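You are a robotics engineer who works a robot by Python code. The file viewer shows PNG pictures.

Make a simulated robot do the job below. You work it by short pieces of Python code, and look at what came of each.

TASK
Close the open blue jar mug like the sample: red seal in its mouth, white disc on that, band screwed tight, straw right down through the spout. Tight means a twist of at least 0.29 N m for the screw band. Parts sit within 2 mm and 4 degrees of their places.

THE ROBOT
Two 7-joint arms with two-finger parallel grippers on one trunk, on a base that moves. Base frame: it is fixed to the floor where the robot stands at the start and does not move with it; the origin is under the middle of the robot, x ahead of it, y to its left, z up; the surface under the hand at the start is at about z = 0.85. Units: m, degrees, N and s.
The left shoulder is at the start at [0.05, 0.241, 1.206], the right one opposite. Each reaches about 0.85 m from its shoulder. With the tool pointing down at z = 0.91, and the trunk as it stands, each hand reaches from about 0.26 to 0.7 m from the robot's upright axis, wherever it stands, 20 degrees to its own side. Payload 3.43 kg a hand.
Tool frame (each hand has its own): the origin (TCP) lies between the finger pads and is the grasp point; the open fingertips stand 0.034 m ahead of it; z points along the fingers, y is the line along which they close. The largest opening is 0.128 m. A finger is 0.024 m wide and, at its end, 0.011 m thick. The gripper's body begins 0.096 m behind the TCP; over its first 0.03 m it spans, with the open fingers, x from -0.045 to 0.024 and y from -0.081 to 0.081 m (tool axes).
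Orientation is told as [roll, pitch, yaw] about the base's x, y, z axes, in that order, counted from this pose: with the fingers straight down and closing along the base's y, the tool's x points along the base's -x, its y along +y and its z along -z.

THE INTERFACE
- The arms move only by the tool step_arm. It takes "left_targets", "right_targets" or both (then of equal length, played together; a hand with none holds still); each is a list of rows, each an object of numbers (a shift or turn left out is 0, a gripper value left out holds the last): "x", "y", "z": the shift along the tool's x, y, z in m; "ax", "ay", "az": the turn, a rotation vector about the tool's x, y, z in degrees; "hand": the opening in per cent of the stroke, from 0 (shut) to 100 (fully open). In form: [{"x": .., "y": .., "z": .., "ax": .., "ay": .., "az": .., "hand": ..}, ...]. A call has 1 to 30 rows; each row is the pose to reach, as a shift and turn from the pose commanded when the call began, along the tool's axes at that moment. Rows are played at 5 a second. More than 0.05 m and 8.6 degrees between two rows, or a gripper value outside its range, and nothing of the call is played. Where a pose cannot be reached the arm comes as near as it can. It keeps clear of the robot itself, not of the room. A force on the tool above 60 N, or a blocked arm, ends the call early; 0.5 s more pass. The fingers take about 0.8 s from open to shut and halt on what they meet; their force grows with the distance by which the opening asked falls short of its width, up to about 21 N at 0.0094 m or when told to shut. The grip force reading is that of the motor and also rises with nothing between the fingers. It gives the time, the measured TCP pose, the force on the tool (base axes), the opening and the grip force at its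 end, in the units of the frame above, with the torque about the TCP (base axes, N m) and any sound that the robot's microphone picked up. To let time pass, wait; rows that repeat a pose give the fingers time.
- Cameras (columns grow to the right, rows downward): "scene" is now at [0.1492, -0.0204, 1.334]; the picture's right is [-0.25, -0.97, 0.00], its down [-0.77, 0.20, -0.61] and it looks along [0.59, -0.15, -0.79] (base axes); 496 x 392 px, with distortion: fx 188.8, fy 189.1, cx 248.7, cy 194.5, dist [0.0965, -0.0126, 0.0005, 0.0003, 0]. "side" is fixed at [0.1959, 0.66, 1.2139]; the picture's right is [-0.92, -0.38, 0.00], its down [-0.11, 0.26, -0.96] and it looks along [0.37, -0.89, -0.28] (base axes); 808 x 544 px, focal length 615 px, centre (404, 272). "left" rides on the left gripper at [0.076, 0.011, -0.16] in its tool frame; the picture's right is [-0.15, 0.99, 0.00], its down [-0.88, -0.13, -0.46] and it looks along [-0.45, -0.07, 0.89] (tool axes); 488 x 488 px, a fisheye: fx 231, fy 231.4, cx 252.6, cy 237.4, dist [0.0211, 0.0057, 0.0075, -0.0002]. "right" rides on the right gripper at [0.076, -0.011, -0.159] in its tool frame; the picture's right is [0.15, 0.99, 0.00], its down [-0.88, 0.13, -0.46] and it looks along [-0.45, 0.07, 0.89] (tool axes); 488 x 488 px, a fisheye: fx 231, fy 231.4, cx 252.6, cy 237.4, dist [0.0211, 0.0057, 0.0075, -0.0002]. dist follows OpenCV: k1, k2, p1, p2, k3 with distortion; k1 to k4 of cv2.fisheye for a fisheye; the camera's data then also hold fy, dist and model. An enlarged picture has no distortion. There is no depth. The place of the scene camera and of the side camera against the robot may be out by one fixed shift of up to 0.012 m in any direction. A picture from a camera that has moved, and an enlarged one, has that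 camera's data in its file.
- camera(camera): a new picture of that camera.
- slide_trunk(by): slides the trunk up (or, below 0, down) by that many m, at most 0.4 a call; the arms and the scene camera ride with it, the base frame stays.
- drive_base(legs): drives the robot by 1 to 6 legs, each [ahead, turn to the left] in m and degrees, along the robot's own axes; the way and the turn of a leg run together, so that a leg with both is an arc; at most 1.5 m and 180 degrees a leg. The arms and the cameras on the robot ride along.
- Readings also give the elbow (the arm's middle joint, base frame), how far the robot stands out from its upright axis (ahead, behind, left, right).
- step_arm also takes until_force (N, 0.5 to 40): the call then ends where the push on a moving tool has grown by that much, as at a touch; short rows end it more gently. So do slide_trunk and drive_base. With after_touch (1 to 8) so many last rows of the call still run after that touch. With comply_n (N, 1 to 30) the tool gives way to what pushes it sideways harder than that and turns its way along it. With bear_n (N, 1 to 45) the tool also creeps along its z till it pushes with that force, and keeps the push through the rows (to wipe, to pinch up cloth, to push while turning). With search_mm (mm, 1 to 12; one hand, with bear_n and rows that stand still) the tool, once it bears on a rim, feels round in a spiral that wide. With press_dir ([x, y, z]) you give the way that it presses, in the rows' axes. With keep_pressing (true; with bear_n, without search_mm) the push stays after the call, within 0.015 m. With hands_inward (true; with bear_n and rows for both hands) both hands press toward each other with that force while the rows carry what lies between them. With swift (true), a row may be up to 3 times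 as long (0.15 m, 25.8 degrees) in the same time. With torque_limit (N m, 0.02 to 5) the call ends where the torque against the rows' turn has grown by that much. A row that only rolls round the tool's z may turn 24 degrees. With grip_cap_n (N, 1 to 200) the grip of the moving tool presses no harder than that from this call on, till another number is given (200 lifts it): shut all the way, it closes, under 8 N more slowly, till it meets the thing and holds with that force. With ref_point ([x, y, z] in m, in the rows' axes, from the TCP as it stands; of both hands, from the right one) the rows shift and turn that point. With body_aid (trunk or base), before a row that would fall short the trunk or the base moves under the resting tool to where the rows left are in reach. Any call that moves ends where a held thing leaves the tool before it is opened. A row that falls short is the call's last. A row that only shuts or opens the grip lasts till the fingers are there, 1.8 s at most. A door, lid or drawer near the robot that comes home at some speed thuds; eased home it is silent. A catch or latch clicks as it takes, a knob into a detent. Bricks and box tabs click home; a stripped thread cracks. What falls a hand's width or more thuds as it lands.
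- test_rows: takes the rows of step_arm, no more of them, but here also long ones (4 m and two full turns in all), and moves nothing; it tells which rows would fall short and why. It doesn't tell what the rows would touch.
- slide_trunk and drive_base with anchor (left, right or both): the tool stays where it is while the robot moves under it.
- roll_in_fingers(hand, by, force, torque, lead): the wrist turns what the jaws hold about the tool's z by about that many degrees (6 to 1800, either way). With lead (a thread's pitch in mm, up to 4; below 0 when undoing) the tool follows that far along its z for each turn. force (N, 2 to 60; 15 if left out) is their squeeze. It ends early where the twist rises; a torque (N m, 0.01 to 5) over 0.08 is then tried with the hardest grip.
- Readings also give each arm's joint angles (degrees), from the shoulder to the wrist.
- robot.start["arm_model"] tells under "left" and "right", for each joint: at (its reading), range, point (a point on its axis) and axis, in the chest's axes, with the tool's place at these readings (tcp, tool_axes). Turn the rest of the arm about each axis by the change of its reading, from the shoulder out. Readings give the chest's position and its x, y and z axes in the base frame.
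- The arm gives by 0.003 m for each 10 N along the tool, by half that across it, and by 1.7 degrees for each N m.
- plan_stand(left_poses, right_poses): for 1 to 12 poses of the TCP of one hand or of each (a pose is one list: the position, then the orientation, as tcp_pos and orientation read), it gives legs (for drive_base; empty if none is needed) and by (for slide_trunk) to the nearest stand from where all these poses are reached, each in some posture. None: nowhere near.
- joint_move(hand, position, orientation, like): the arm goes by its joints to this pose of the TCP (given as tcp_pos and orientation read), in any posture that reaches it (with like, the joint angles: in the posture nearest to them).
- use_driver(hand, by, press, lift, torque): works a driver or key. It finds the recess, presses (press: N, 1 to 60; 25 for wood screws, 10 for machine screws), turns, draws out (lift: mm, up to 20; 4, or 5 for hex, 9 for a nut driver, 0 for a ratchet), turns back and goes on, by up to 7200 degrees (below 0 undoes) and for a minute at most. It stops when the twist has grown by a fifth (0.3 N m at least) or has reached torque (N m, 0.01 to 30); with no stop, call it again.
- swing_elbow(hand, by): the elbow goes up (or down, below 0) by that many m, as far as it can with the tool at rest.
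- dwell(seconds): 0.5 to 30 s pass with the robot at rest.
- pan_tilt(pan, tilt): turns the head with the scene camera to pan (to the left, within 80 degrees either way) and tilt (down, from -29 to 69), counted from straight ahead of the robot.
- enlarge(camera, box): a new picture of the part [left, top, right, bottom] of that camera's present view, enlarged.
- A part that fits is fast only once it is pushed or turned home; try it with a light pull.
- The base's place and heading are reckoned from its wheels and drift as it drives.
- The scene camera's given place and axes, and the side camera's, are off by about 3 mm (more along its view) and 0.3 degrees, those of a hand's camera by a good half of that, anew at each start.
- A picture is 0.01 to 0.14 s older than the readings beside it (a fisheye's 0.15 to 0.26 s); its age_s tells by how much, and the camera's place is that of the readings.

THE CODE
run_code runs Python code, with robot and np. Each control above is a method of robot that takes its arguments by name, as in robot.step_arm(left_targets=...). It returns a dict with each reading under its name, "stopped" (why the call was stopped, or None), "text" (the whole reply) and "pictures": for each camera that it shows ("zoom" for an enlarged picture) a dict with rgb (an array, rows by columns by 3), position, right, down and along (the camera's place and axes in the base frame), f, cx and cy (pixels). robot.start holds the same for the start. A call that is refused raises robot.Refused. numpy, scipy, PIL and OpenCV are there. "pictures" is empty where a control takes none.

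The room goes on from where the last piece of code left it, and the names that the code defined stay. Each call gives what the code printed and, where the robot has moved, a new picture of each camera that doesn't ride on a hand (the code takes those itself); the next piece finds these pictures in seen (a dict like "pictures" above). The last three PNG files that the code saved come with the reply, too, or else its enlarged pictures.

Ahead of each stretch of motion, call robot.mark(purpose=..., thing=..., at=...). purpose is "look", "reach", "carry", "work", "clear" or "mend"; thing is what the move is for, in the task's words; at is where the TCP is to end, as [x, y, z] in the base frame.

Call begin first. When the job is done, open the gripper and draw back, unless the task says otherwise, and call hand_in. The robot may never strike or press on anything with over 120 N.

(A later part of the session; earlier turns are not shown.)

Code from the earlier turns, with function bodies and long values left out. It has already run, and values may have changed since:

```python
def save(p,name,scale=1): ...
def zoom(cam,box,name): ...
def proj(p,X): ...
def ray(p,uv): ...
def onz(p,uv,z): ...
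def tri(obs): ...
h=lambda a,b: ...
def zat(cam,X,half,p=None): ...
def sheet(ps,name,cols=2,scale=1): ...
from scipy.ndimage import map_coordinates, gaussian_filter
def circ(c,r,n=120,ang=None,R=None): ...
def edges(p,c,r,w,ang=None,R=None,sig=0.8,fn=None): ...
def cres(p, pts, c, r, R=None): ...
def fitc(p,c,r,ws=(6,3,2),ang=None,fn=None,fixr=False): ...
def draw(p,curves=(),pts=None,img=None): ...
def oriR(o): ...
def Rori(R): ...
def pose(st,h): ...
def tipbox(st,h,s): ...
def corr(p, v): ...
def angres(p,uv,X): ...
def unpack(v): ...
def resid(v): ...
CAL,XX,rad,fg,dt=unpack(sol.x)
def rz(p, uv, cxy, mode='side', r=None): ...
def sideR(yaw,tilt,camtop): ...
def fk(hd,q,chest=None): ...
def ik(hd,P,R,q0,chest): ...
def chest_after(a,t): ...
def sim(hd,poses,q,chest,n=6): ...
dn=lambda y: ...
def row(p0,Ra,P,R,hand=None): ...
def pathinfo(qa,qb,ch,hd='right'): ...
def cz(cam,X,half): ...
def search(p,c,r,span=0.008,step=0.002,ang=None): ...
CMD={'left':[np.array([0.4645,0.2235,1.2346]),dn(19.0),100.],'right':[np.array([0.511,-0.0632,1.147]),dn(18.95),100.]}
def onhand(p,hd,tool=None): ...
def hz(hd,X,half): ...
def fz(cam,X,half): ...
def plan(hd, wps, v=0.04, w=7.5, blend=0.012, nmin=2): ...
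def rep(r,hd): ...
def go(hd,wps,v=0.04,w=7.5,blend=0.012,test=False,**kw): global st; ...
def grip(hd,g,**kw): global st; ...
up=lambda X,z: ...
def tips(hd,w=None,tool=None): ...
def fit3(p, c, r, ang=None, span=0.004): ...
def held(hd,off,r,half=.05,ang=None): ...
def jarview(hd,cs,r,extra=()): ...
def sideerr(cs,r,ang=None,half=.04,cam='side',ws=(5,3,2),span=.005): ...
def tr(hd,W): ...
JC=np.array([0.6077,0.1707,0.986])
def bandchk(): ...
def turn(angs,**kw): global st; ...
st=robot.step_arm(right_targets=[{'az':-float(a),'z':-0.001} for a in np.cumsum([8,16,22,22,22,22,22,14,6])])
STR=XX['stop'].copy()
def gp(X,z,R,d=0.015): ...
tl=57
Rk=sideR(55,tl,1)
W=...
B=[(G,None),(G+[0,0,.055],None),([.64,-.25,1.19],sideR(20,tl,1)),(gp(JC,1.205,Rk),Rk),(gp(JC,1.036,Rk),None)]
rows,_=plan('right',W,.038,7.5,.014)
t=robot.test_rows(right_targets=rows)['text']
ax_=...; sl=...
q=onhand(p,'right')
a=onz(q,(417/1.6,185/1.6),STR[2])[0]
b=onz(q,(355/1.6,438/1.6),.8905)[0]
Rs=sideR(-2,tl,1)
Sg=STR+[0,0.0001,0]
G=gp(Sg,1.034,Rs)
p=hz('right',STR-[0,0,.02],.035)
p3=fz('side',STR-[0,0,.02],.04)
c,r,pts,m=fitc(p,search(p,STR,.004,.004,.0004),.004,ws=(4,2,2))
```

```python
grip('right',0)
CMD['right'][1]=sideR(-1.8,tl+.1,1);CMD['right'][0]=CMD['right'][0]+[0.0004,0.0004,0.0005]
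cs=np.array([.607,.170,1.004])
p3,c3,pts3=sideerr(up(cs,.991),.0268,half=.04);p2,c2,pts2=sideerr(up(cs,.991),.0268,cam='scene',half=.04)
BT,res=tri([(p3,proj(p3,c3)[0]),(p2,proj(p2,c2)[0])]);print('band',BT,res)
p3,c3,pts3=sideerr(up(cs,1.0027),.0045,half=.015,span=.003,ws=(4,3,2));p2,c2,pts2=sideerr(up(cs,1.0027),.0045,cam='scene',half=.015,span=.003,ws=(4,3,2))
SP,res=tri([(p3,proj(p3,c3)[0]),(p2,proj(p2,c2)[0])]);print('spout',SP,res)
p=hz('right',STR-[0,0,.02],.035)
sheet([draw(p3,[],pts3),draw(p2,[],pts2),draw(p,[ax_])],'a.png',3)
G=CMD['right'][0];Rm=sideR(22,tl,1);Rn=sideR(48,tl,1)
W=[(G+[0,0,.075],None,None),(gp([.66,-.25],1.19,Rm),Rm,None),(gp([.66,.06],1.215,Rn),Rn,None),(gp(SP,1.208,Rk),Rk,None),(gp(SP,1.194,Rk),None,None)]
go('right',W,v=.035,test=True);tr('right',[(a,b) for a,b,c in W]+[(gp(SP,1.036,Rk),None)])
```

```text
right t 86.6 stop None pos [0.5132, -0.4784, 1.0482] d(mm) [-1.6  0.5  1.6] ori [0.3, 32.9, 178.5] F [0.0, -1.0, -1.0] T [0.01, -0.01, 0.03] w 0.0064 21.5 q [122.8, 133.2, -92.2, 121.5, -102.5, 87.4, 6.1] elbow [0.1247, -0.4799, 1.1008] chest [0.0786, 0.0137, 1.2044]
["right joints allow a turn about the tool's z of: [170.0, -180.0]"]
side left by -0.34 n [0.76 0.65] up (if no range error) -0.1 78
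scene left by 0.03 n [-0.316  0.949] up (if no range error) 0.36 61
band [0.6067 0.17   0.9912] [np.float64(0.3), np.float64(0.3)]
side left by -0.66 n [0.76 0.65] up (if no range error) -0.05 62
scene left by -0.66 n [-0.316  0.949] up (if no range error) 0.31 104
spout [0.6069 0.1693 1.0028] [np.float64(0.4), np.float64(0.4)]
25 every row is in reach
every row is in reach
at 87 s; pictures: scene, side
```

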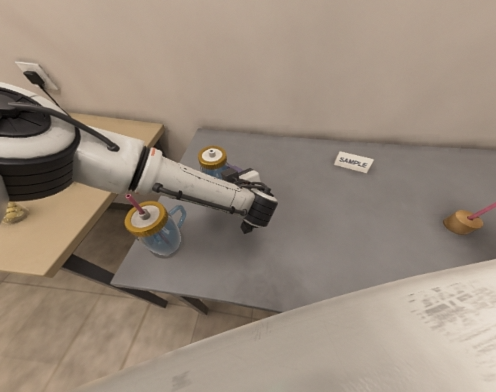

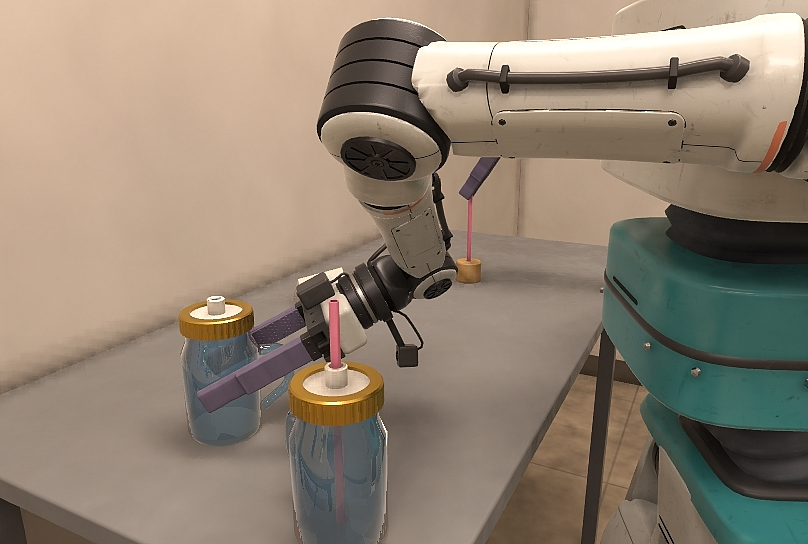

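```python
robot.mark(purpose='carry',thing='straw',at=gp(SP,1.037,Rk).tolist())
go('right',[(G+[0,0,.05],None,None)],v=.014)
p3=fz('side',up(STR,.9),.04);i0=draw(p3)
if not st['stopped'] and st['right_grip_width']>.004:
    go('right',W[1:],v=.034,blend=.012)
    p3=fz('side',up(SP,1.015),.03);p2=fz('scene',up(SP,1.015),.03);p=hz('right',up(SP,1.01),.04)
    ax2=sl(up(SP,1.004),up(SP,1.2))
    sheet([draw(p3,[ax2]),i0],'a.png',2);sheet([draw(p2,[ax2]),draw(p,[ax2])],'b.png',2,1.6)
else: sheet([i0],'a.png',1)
```

```text
right t 88.2 stop None pos [0.5145, -0.4767, 1.0979] d(mm) [-0.7  1.8  0.8] ori [-0.3, 32.8, 178.2] F [0.4, -0.2, 0.2] T [0.02, 0.03, -0.03] w 0.0068 20.8 q [123.8, 127.6, -84.2, 119.2, -98.4, 95.9, 8.1] elbow [0.1483, -0.4897, 1.1096] chest [0.0787, 0.0138, 1.2048]
["right joints allow a turn about the tool's z of: [170.0, -180.0]"]
right t 93.4 stop None pos [0.604, 0.1648, 1.208] d(mm) [1.7 2.2 1.4] ori [-0.1, 33.2, -124.8] F [-0.1, 0.6, -0.3] T [0.03, 0.03, 0.0] w 0.0068 20.5 q [115.2, 26.8, -87.6, 90.0, -83.6, 74.4, 30.5] elbow [0.4841, -0.2311, 1.3287] chest [0.0787, 0.0137, 1.2045]
["right joints allow a turn about the tool's z of: [140.0, -200.0]"]
at 93 s; pictures: scene, side, a.png, b.png
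```

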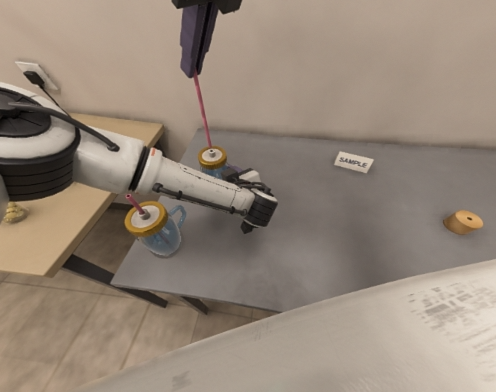

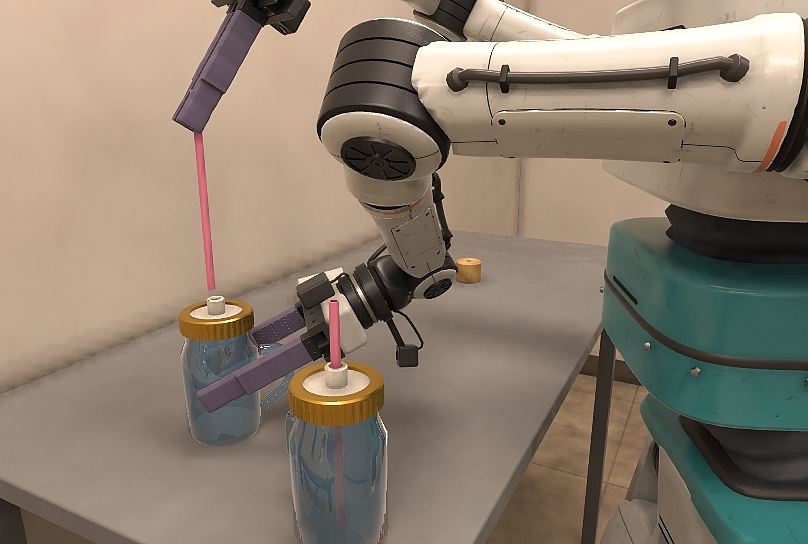

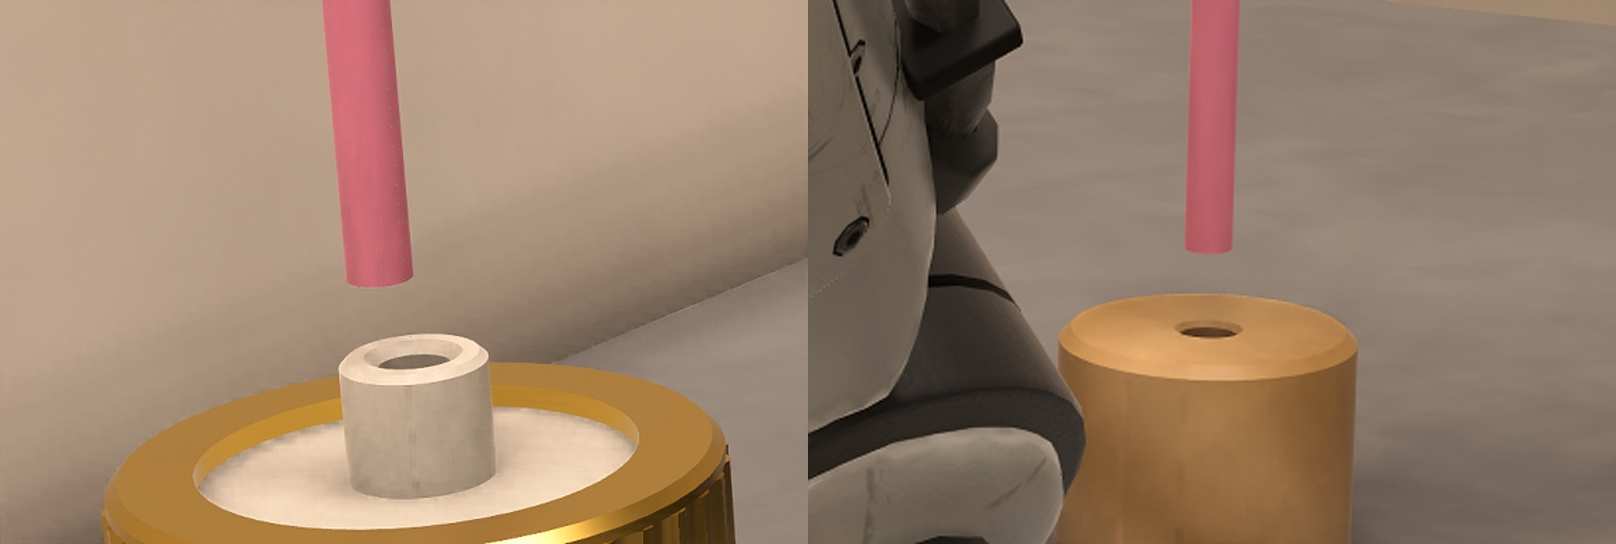

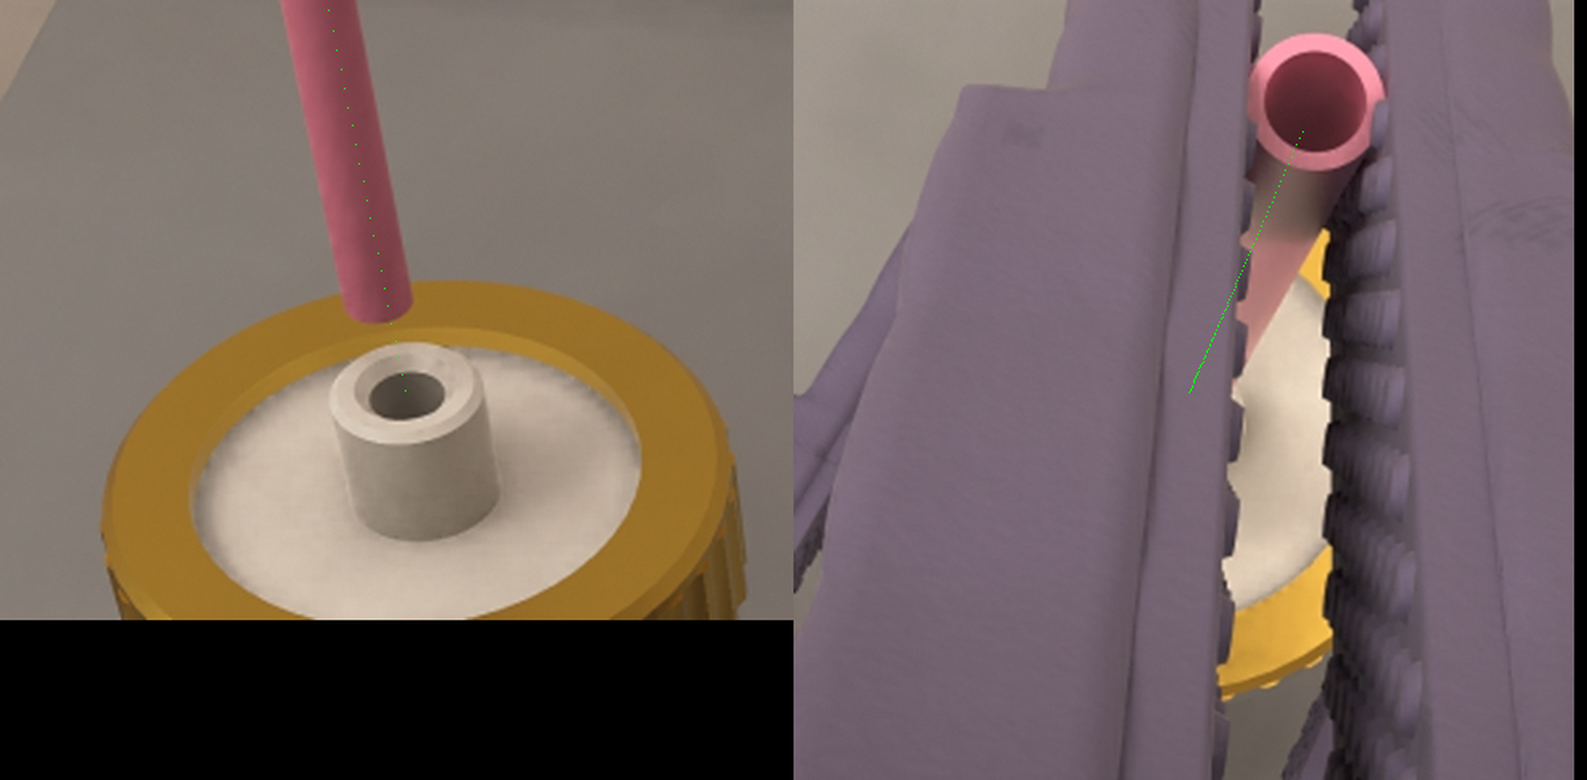

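```python
def strawoff(zs,ref):
    out=[]
    for z in zs:
        A=[];b=[]
        for cam in ('side','scene'):
            X=up(ref,z);p=fz(cam,X,.025)
            d=X-p['position'];u=d[:2]/np.linalg.norm(d[:2]);n=np.array([-u[1],u[0],0])
            s=np.linspace(-.012,.012,481);img=np.asarray(p['rgb'],float);f=(img[...,0]-img[...,1])/(img[...,0]+img[...,1]+1)
            v=np.mean([map_coordinates(f,proj(p,X+[0,0,dz]+s[:,None]*n)[:,::-1].T,order=1) for dz in np.linspace(-.002,.002,9)],0)
            m=s[v>0.18];A.append(n[:2]);b.append((m.min()+m.max())/2)
        e=np.linalg.solve(A,b);out.append(e);print(z,np.round(np.array(b)*1000,2),(e*1000).round(2))
    return np.array(out)
def spout():
    cs=up(SP,1.0027)
    p3,c3,pts3=sideerr(cs,.0045,half=.02,span=.002,ws=(4,3,2));p2,c2,pts2=sideerr(cs,.0045,cam='scene',half=.02,span=.002,ws=(4,3,2))
    X,res=tri([(p3,proj(p3,c3)[0]),(p2,proj(p2,c2)[0])]);sheet([draw(p3,[],pts3),draw(p2,[],pts2)],'a.png',2,1.2);return X
SP=spout();print(SP)
E=strawoff([1.022,1.09,1.155],SP)
```

```text
side left by -0.14 n [0.76 0.65] up (if no range error) -0.2 62
scene left by -0.04 n [-0.314  0.949] up (if no range error) 0.38 111
[0.6069 0.1693 1.0027]
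1.022 [2.92 0.98] [2.31 1.79]
1.09 [2.6  0.93] [2.02 1.64]
1.155 [2.32 0.78] [1.84 1.43]
at 93 s; pictures: a.png
```

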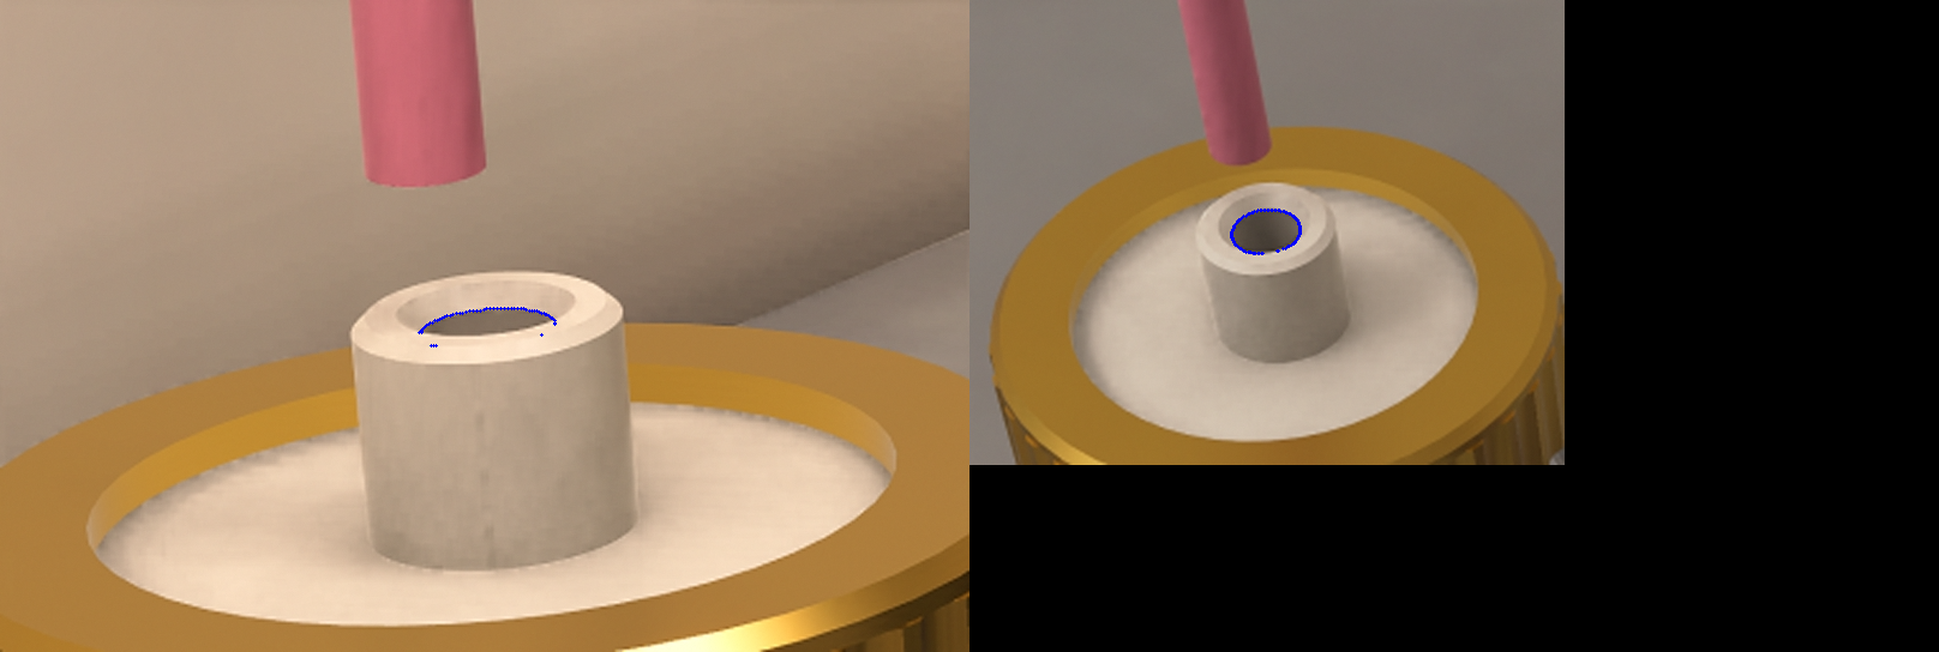

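```python
CMD['right'][1]=oriR([-0.05,33.1,-124.9])
P=CMD['right'][0]
go('right',[(P+[-0.0017,-0.0013,-0.008],None,None)],v=.005)
E=strawoff([1.015],SP)
if np.linalg.norm(E[0])<0.0011:
    P=CMD['right'][0]-np.r_[E[0]*.5,0]
    robot.mark(purpose='work',thing='straw',at=gp(SP,1.037,Rk).tolist())
    go('right',[(P-[0,0,.002],None,None),(P-[0,0,.035],None,None)],v=.005,blend=.0005,until_force=4)
    E=strawoff([1.015,1.11],SP)
p3=fz('side',up(SP,1.0),.04);p2=fz('scene',up(SP,1.005),.03)
sheet([p3,p2],'a.png',2,1.2)
```

```text
right t 94.5 stop None pos [0.6002, 0.1627, 1.2002] d(mm) [-0.4  1.4  1.6] ori [-0.1, 33.3, -124.8] F [-0.2, -0.5, 0.3] T [-0.03, 0.01, 0.0] w 0.0068 20.6 q [114.7, 27.5, -87.9, 91.5, -84.3, 73.7, 31.3] elbow [0.4863, -0.2335, 1.328] chest [0.0787, 0.0137, 1.2045]
["right joints allow a turn about the tool's z of: [140.0, -200.0]"]
1.015 [0.4  0.18] [0.29 0.28]
right t 96.9 stop None pos [0.5993, 0.1612, 1.1652] d(mm) [-1.1  0.   1.6] ori [0.1, 33.3, -124.7] F [-0.2, -0.4, -0.4] T [0.03, -0.05, -0.01] w 0.0068 20.7 q [111.8, 29.0, -89.7, 95.9, -88.0, 70.5, 34.0] elbow [0.4922, -0.2413, 1.3097] chest [0.0786, 0.0135, 1.2045]
["right joints allow a turn about the tool's z of: [140.0, -200.0]"]
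1.015 [-1.05 -0.22] [-0.92 -0.54]
1.11 [-1.9  -0.55] [-1.56 -1.1 ]
at 97 s; pictures: scene, side, a.png
```

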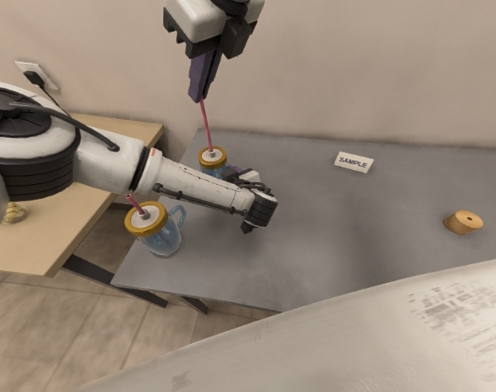

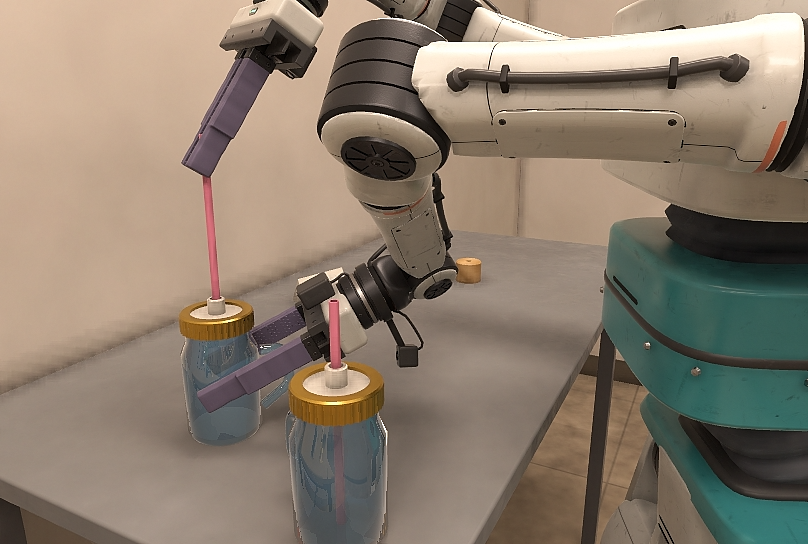

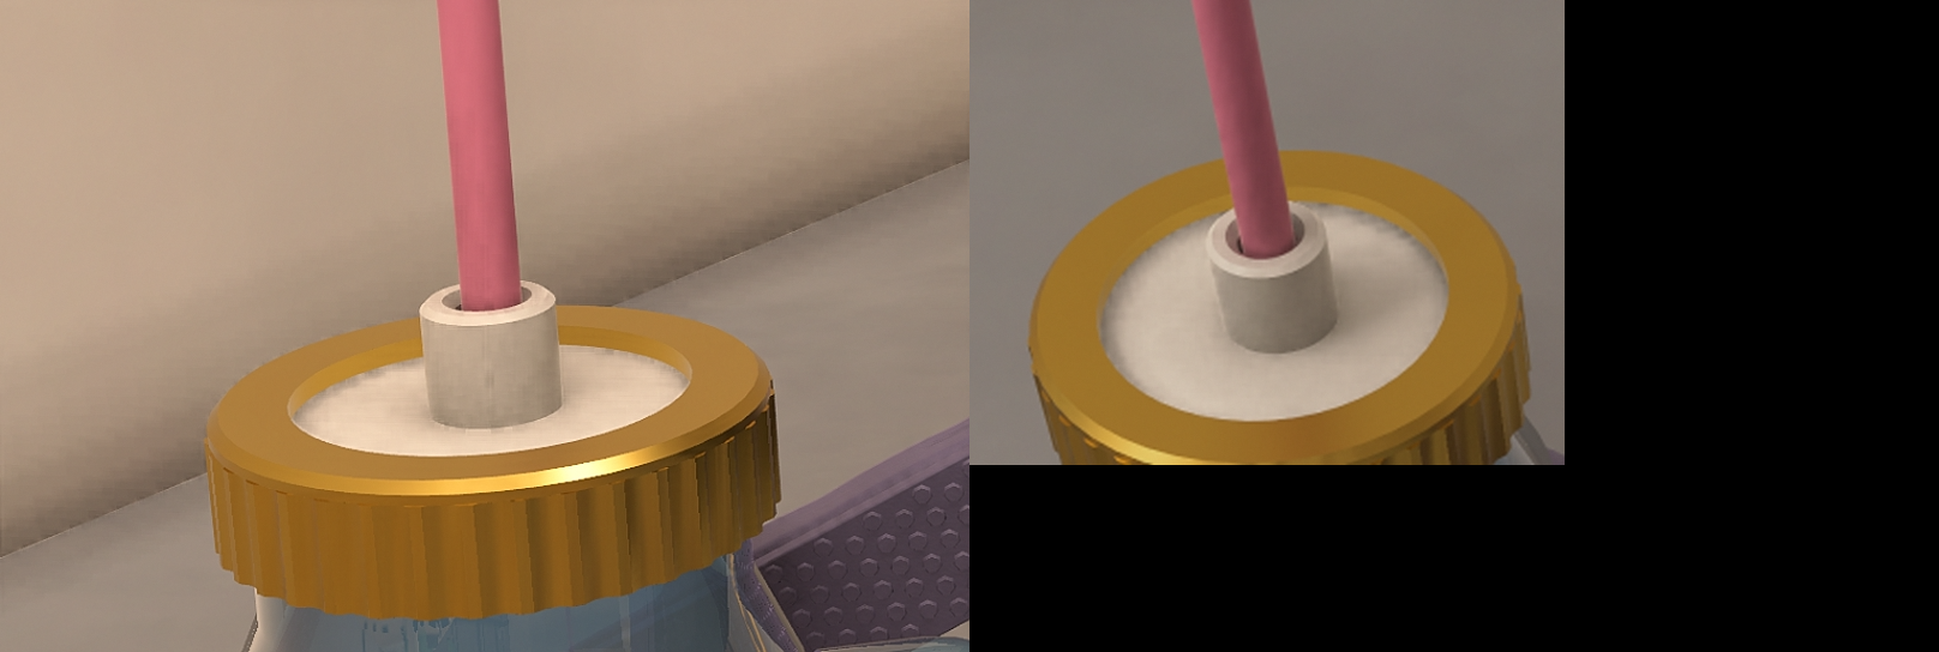

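```python
P=CMD['right'][0].copy()
go('right',[(P+[0.0006,0.0004,-0.02],None,None),(P+[0.0012,0.0009,-0.118],None,None)],v=.008,blend=.002,until_force=5)
E=strawoff([1.010],SP)
p3=fz('side',up(SP,.96),.12);p2=fz('scene',up(SP,1.02),.04);pl=hz('left',up(SP,.88),.06)
sheet([p3],'a.png',1,1.5);sheet([p2,pl],'b.png',2,1.5)
```

```text
right t 102.5 stop stopped in row 17 (right hand): the force on the tool changed by as much as was asked; the commanded pose now lies on the row's line, as far along as the tool got pos [0.6019, 0.1642, 1.0502] d(mm) [0. 0. 0.] ori [0.0, 33.2, -124.9] F [0.1, 0.0, 0.5] T [0.0, -0.01, 0.02] w 0.0068 20.8 q [101.9, 30.6, -97.0, 102.1, -101.1, 60.3, 40.5] elbow [0.5046, -0.2438, 1.2587] chest [0.0787, 0.0137, 1.2048]
["right joints allow a turn about the tool's z of: [130.0, -210.0]", "stopped in row 17 (right hand): the force on the tool changed by as much as was asked; the commanded pose now lies on the row's line, as far along as the tool got"]
1.01 [0.43 0.08] [0.38 0.21]
at 103 s; pictures: scene, side, a.png, b.png
```

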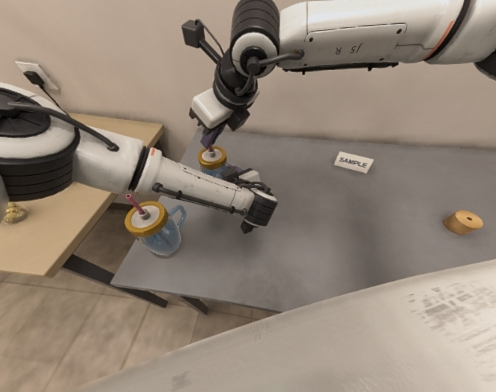

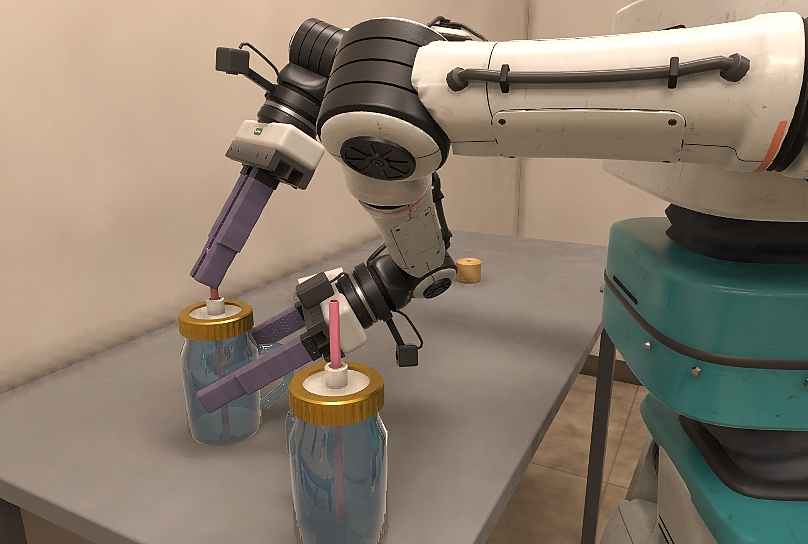

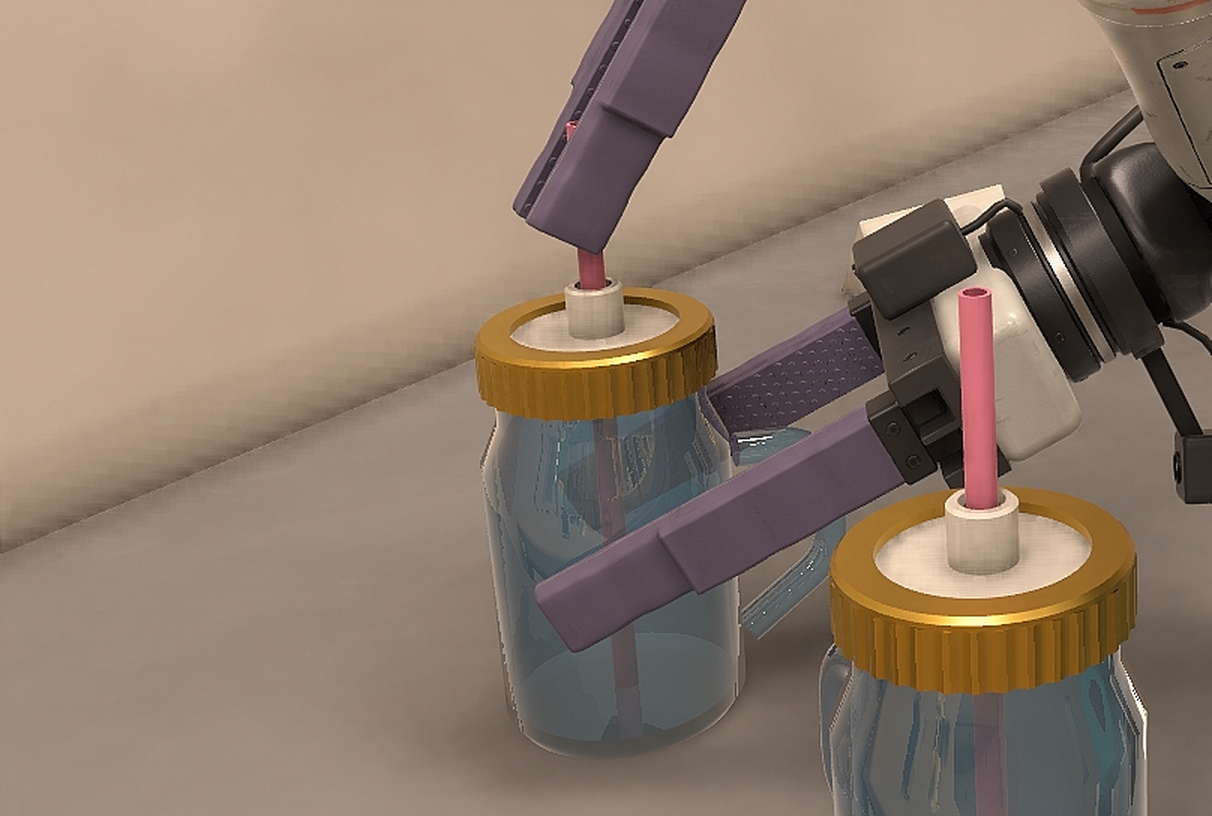

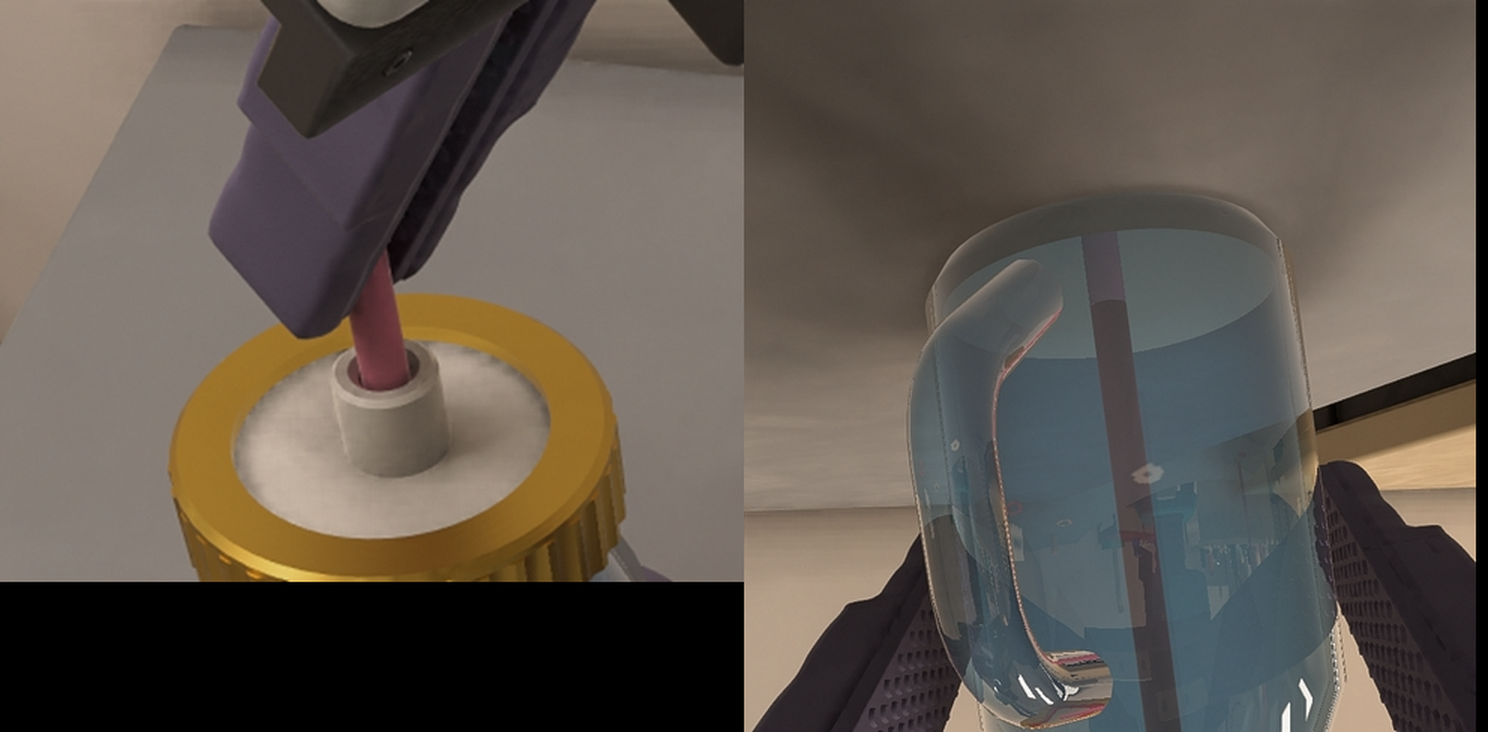

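```python
P,R=CMD['right'][:2]
Wr=[(P-0.06*R[:,2],None,45),([0.59,-0.04,1.17],sideR(40,62,1),60)]
go('right',Wr,test=True)
robot.mark(purpose='clear',thing='straw',at=[0.59,-0.04,1.17])
grip('right',35)
go('right',Wr,v=.032,blend=.012)
CMD['left']=[*pose(st,'left'),85.]
P,R=CMD['left'][:2];u=np.array([np.cos(np.radians(36)),np.sin(np.radians(36)),0])
Pe=P-0.105*u+[0,0,0.115]
Wl=[(P-0.05*R[:,2]+[0,0,.01],sideR(35,31,0),None),(Pe,sideR(30,50,0),None)]
rows,_=plan('left',Wl,.028,6,.01);t=robot.test_rows(left_targets=rows)['text'];print(t)
if t.startswith('every'):
    robot.mark(purpose='clear',thing='blue jar mug',at=Pe.tolist())
    grip('left',85)
    go('left',Wl,v=.028,w=6,blend=.01)
```

```text
9 every row is in reach
right t 103.5 stop None pos [0.6019, 0.1642, 1.0501] d(mm) [ 0.   0.  -0.1] ori [0.0, 33.1, -124.9] F [0.4, 0.7, -0.8] T [-0.01, -0.02, 0.02] w 0.0449 0.1 q [101.9, 30.6, -97.0, 102.1, -101.1, 60.3, 40.5] elbow [0.5046, -0.2438, 1.2587] chest [0.0787, 0.0137, 1.2049]
["right joints allow a turn about the tool's z of: [130.0, -210.0]"]
right t 105.9 stop None pos [0.5897, -0.0388, 1.1706] d(mm) [-0.3  1.2  0.6] ori [0.0, 28.0, -140.1] F [0.0, 0.5, -0.4] T [0.03, 0.02, 0.0] w 0.0767 0.1 q [118.1, 58.7, -88.9, 115.6, -82.7, 84.0, 38.0] elbow [0.4341, -0.3884, 1.2907] chest [0.0787, 0.0137, 1.204]
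["right joints allow a turn about the tool's z of: [130.0, -210.0]"]
every row is in reach
left t 106.6 stop None pos [0.5951, 0.1624, 0.9236] d(mm) [ 0.  -0.1  0. ] ori [0.1, -63.8, 35.3] F [0.1, -0.6, 0.2] T [-0.02, -0.01, 0.04] w 0.1088 0.1 q [92.0, -13.1, -126.2, 87.1, 39.8, -92.1, 132.9] elbow [0.3592, 0.272, 1.2014] chest [0.0786, 0.0137, 1.204]
["left joints allow a turn about the tool's z of: [40.0, -100.0]"]
left t 108.7 stop None pos [0.5097, 0.0997, 1.0367] d(mm) [-0.5 -1.1 -1.9] ori [-0.2, -40.3, 30.2] F [-0.4, -0.8, 0.8] T [0.01, -0.01, 0.02] w 0.1088 0.0 q [102.3, -3.7, -97.1, 104.5, 64.6, -98.7, 118.3] elbow [0.3483, 0.3177, 1.2678] chest [0.0786, 0.0137, 1.204]
["left joints allow a turn about the tool's z of: [290.0, -60.0]"]
at 109 s; pictures: scene, side
```

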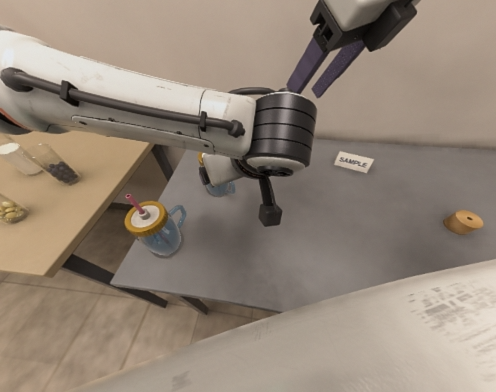

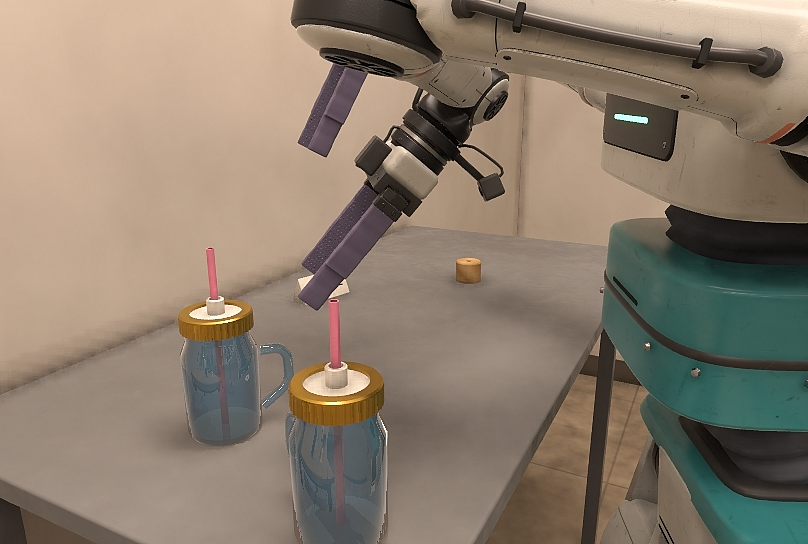

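```python
pa,ca,qa=sideerr(up(SP,XX['sstop'][2]),.004,half=.015,span=.004,ws=(4,3,2))
pb,cb,qb=sideerr(up(BT,XX['sampin'][2]),.0269,half=.05)
pc,cc,qc=sideerr(XX['sstop'],.004,half=.015,span=.004,ws=(4,3,2))
pd,cd,qd=sideerr(XX['sampin'],.0269,half=.05)
sheet([draw(pa,[],qa),draw(pb,[],qb),draw(pc,[],qc),draw(pd,[],qd)],'a.png',2)
sheet([hz('left',up(SP,.97),.09),hz('right',up(SP,.97),.1)],'b.png',2,1.5)
```

```text
side left by 0.98 n [0.76 0.65] up (if no range error) -0.42 120
side left by 0.65 n [0.76 0.65] up (if no range error) -0.91 108
side left by 0.29 n [0.871 0.492] up (if no range error) -0.03 117
side left by 0.11 n [0.871 0.492] up (if no range error) -0.0 110
at 109 s; pictures: a.png, b.png
```

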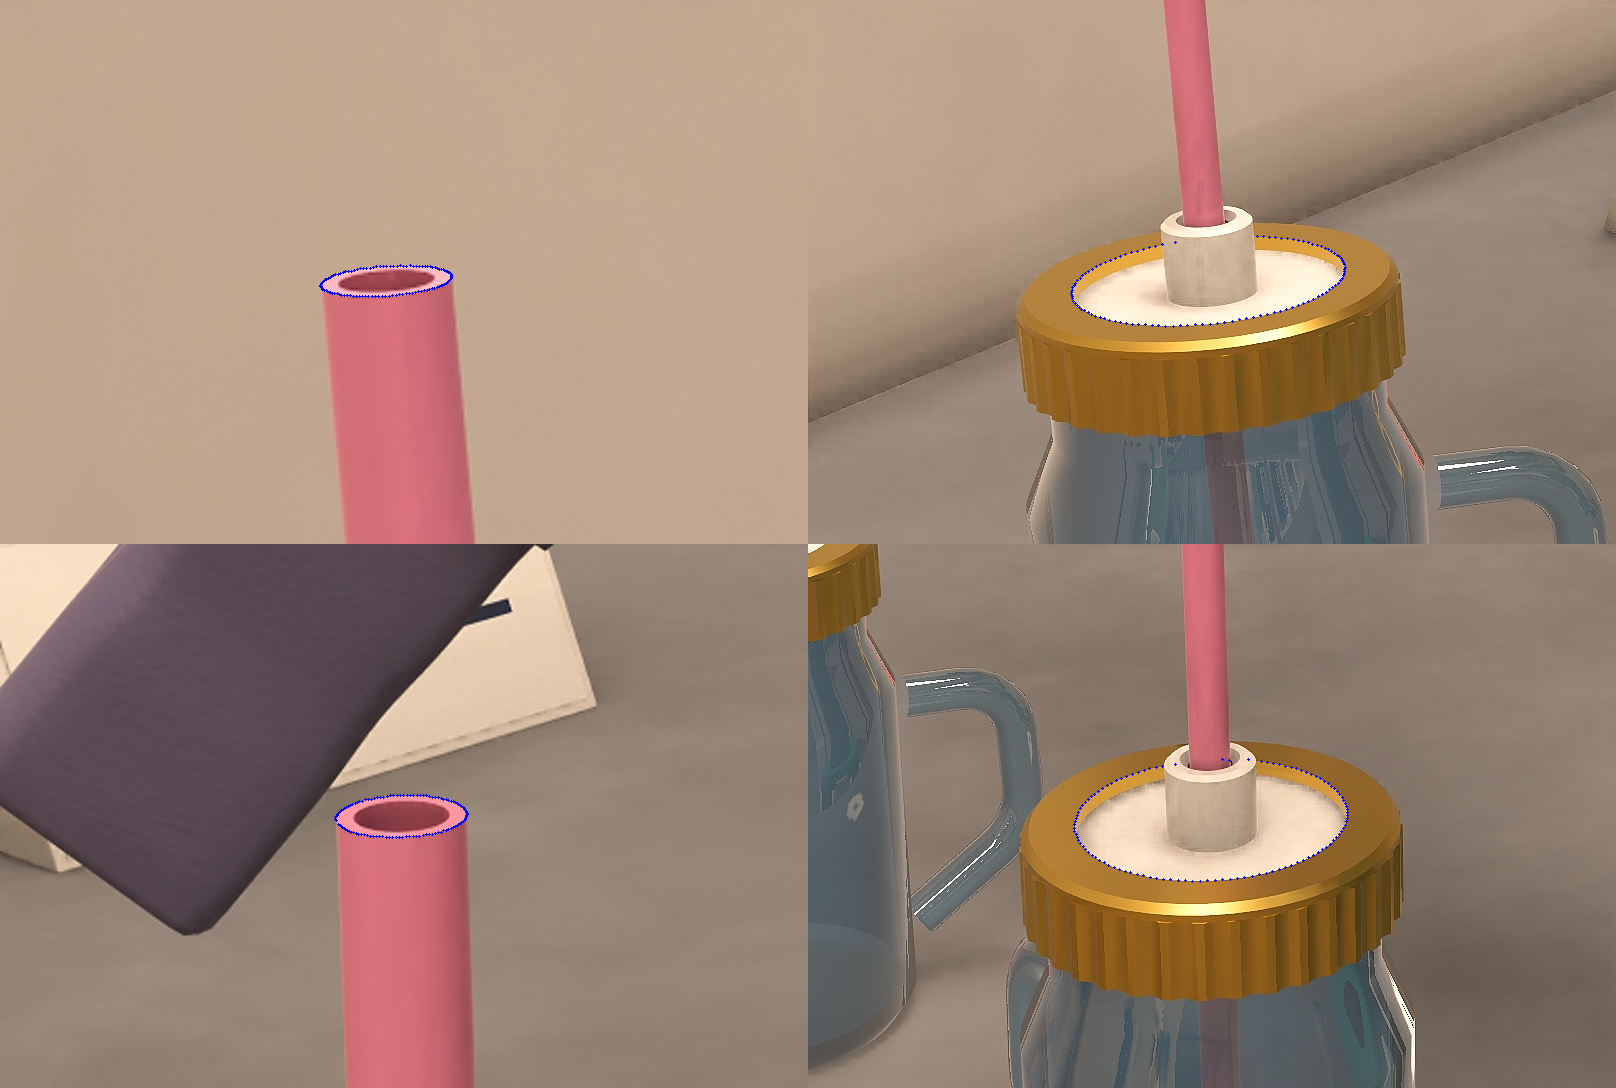

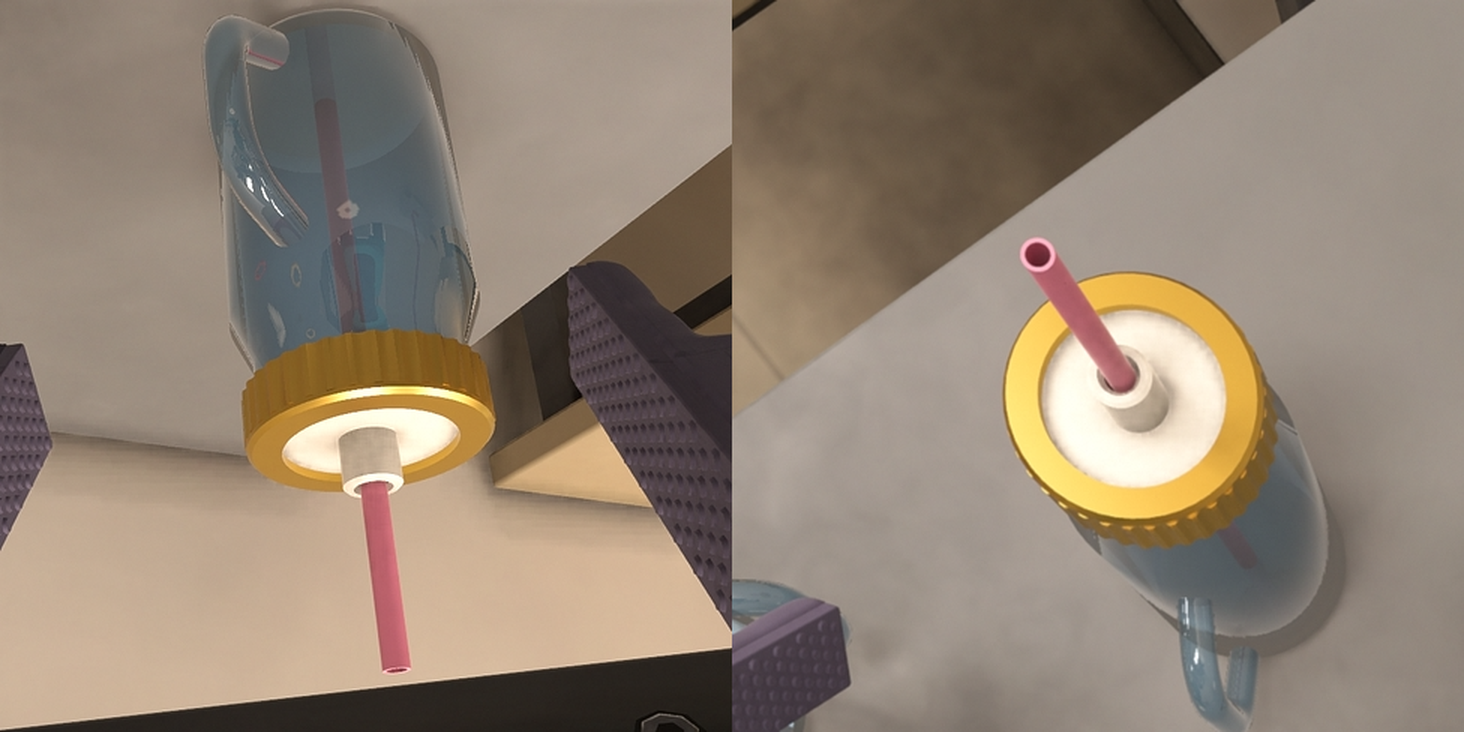

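Request:
hand_in()

```text
Handed in.
```

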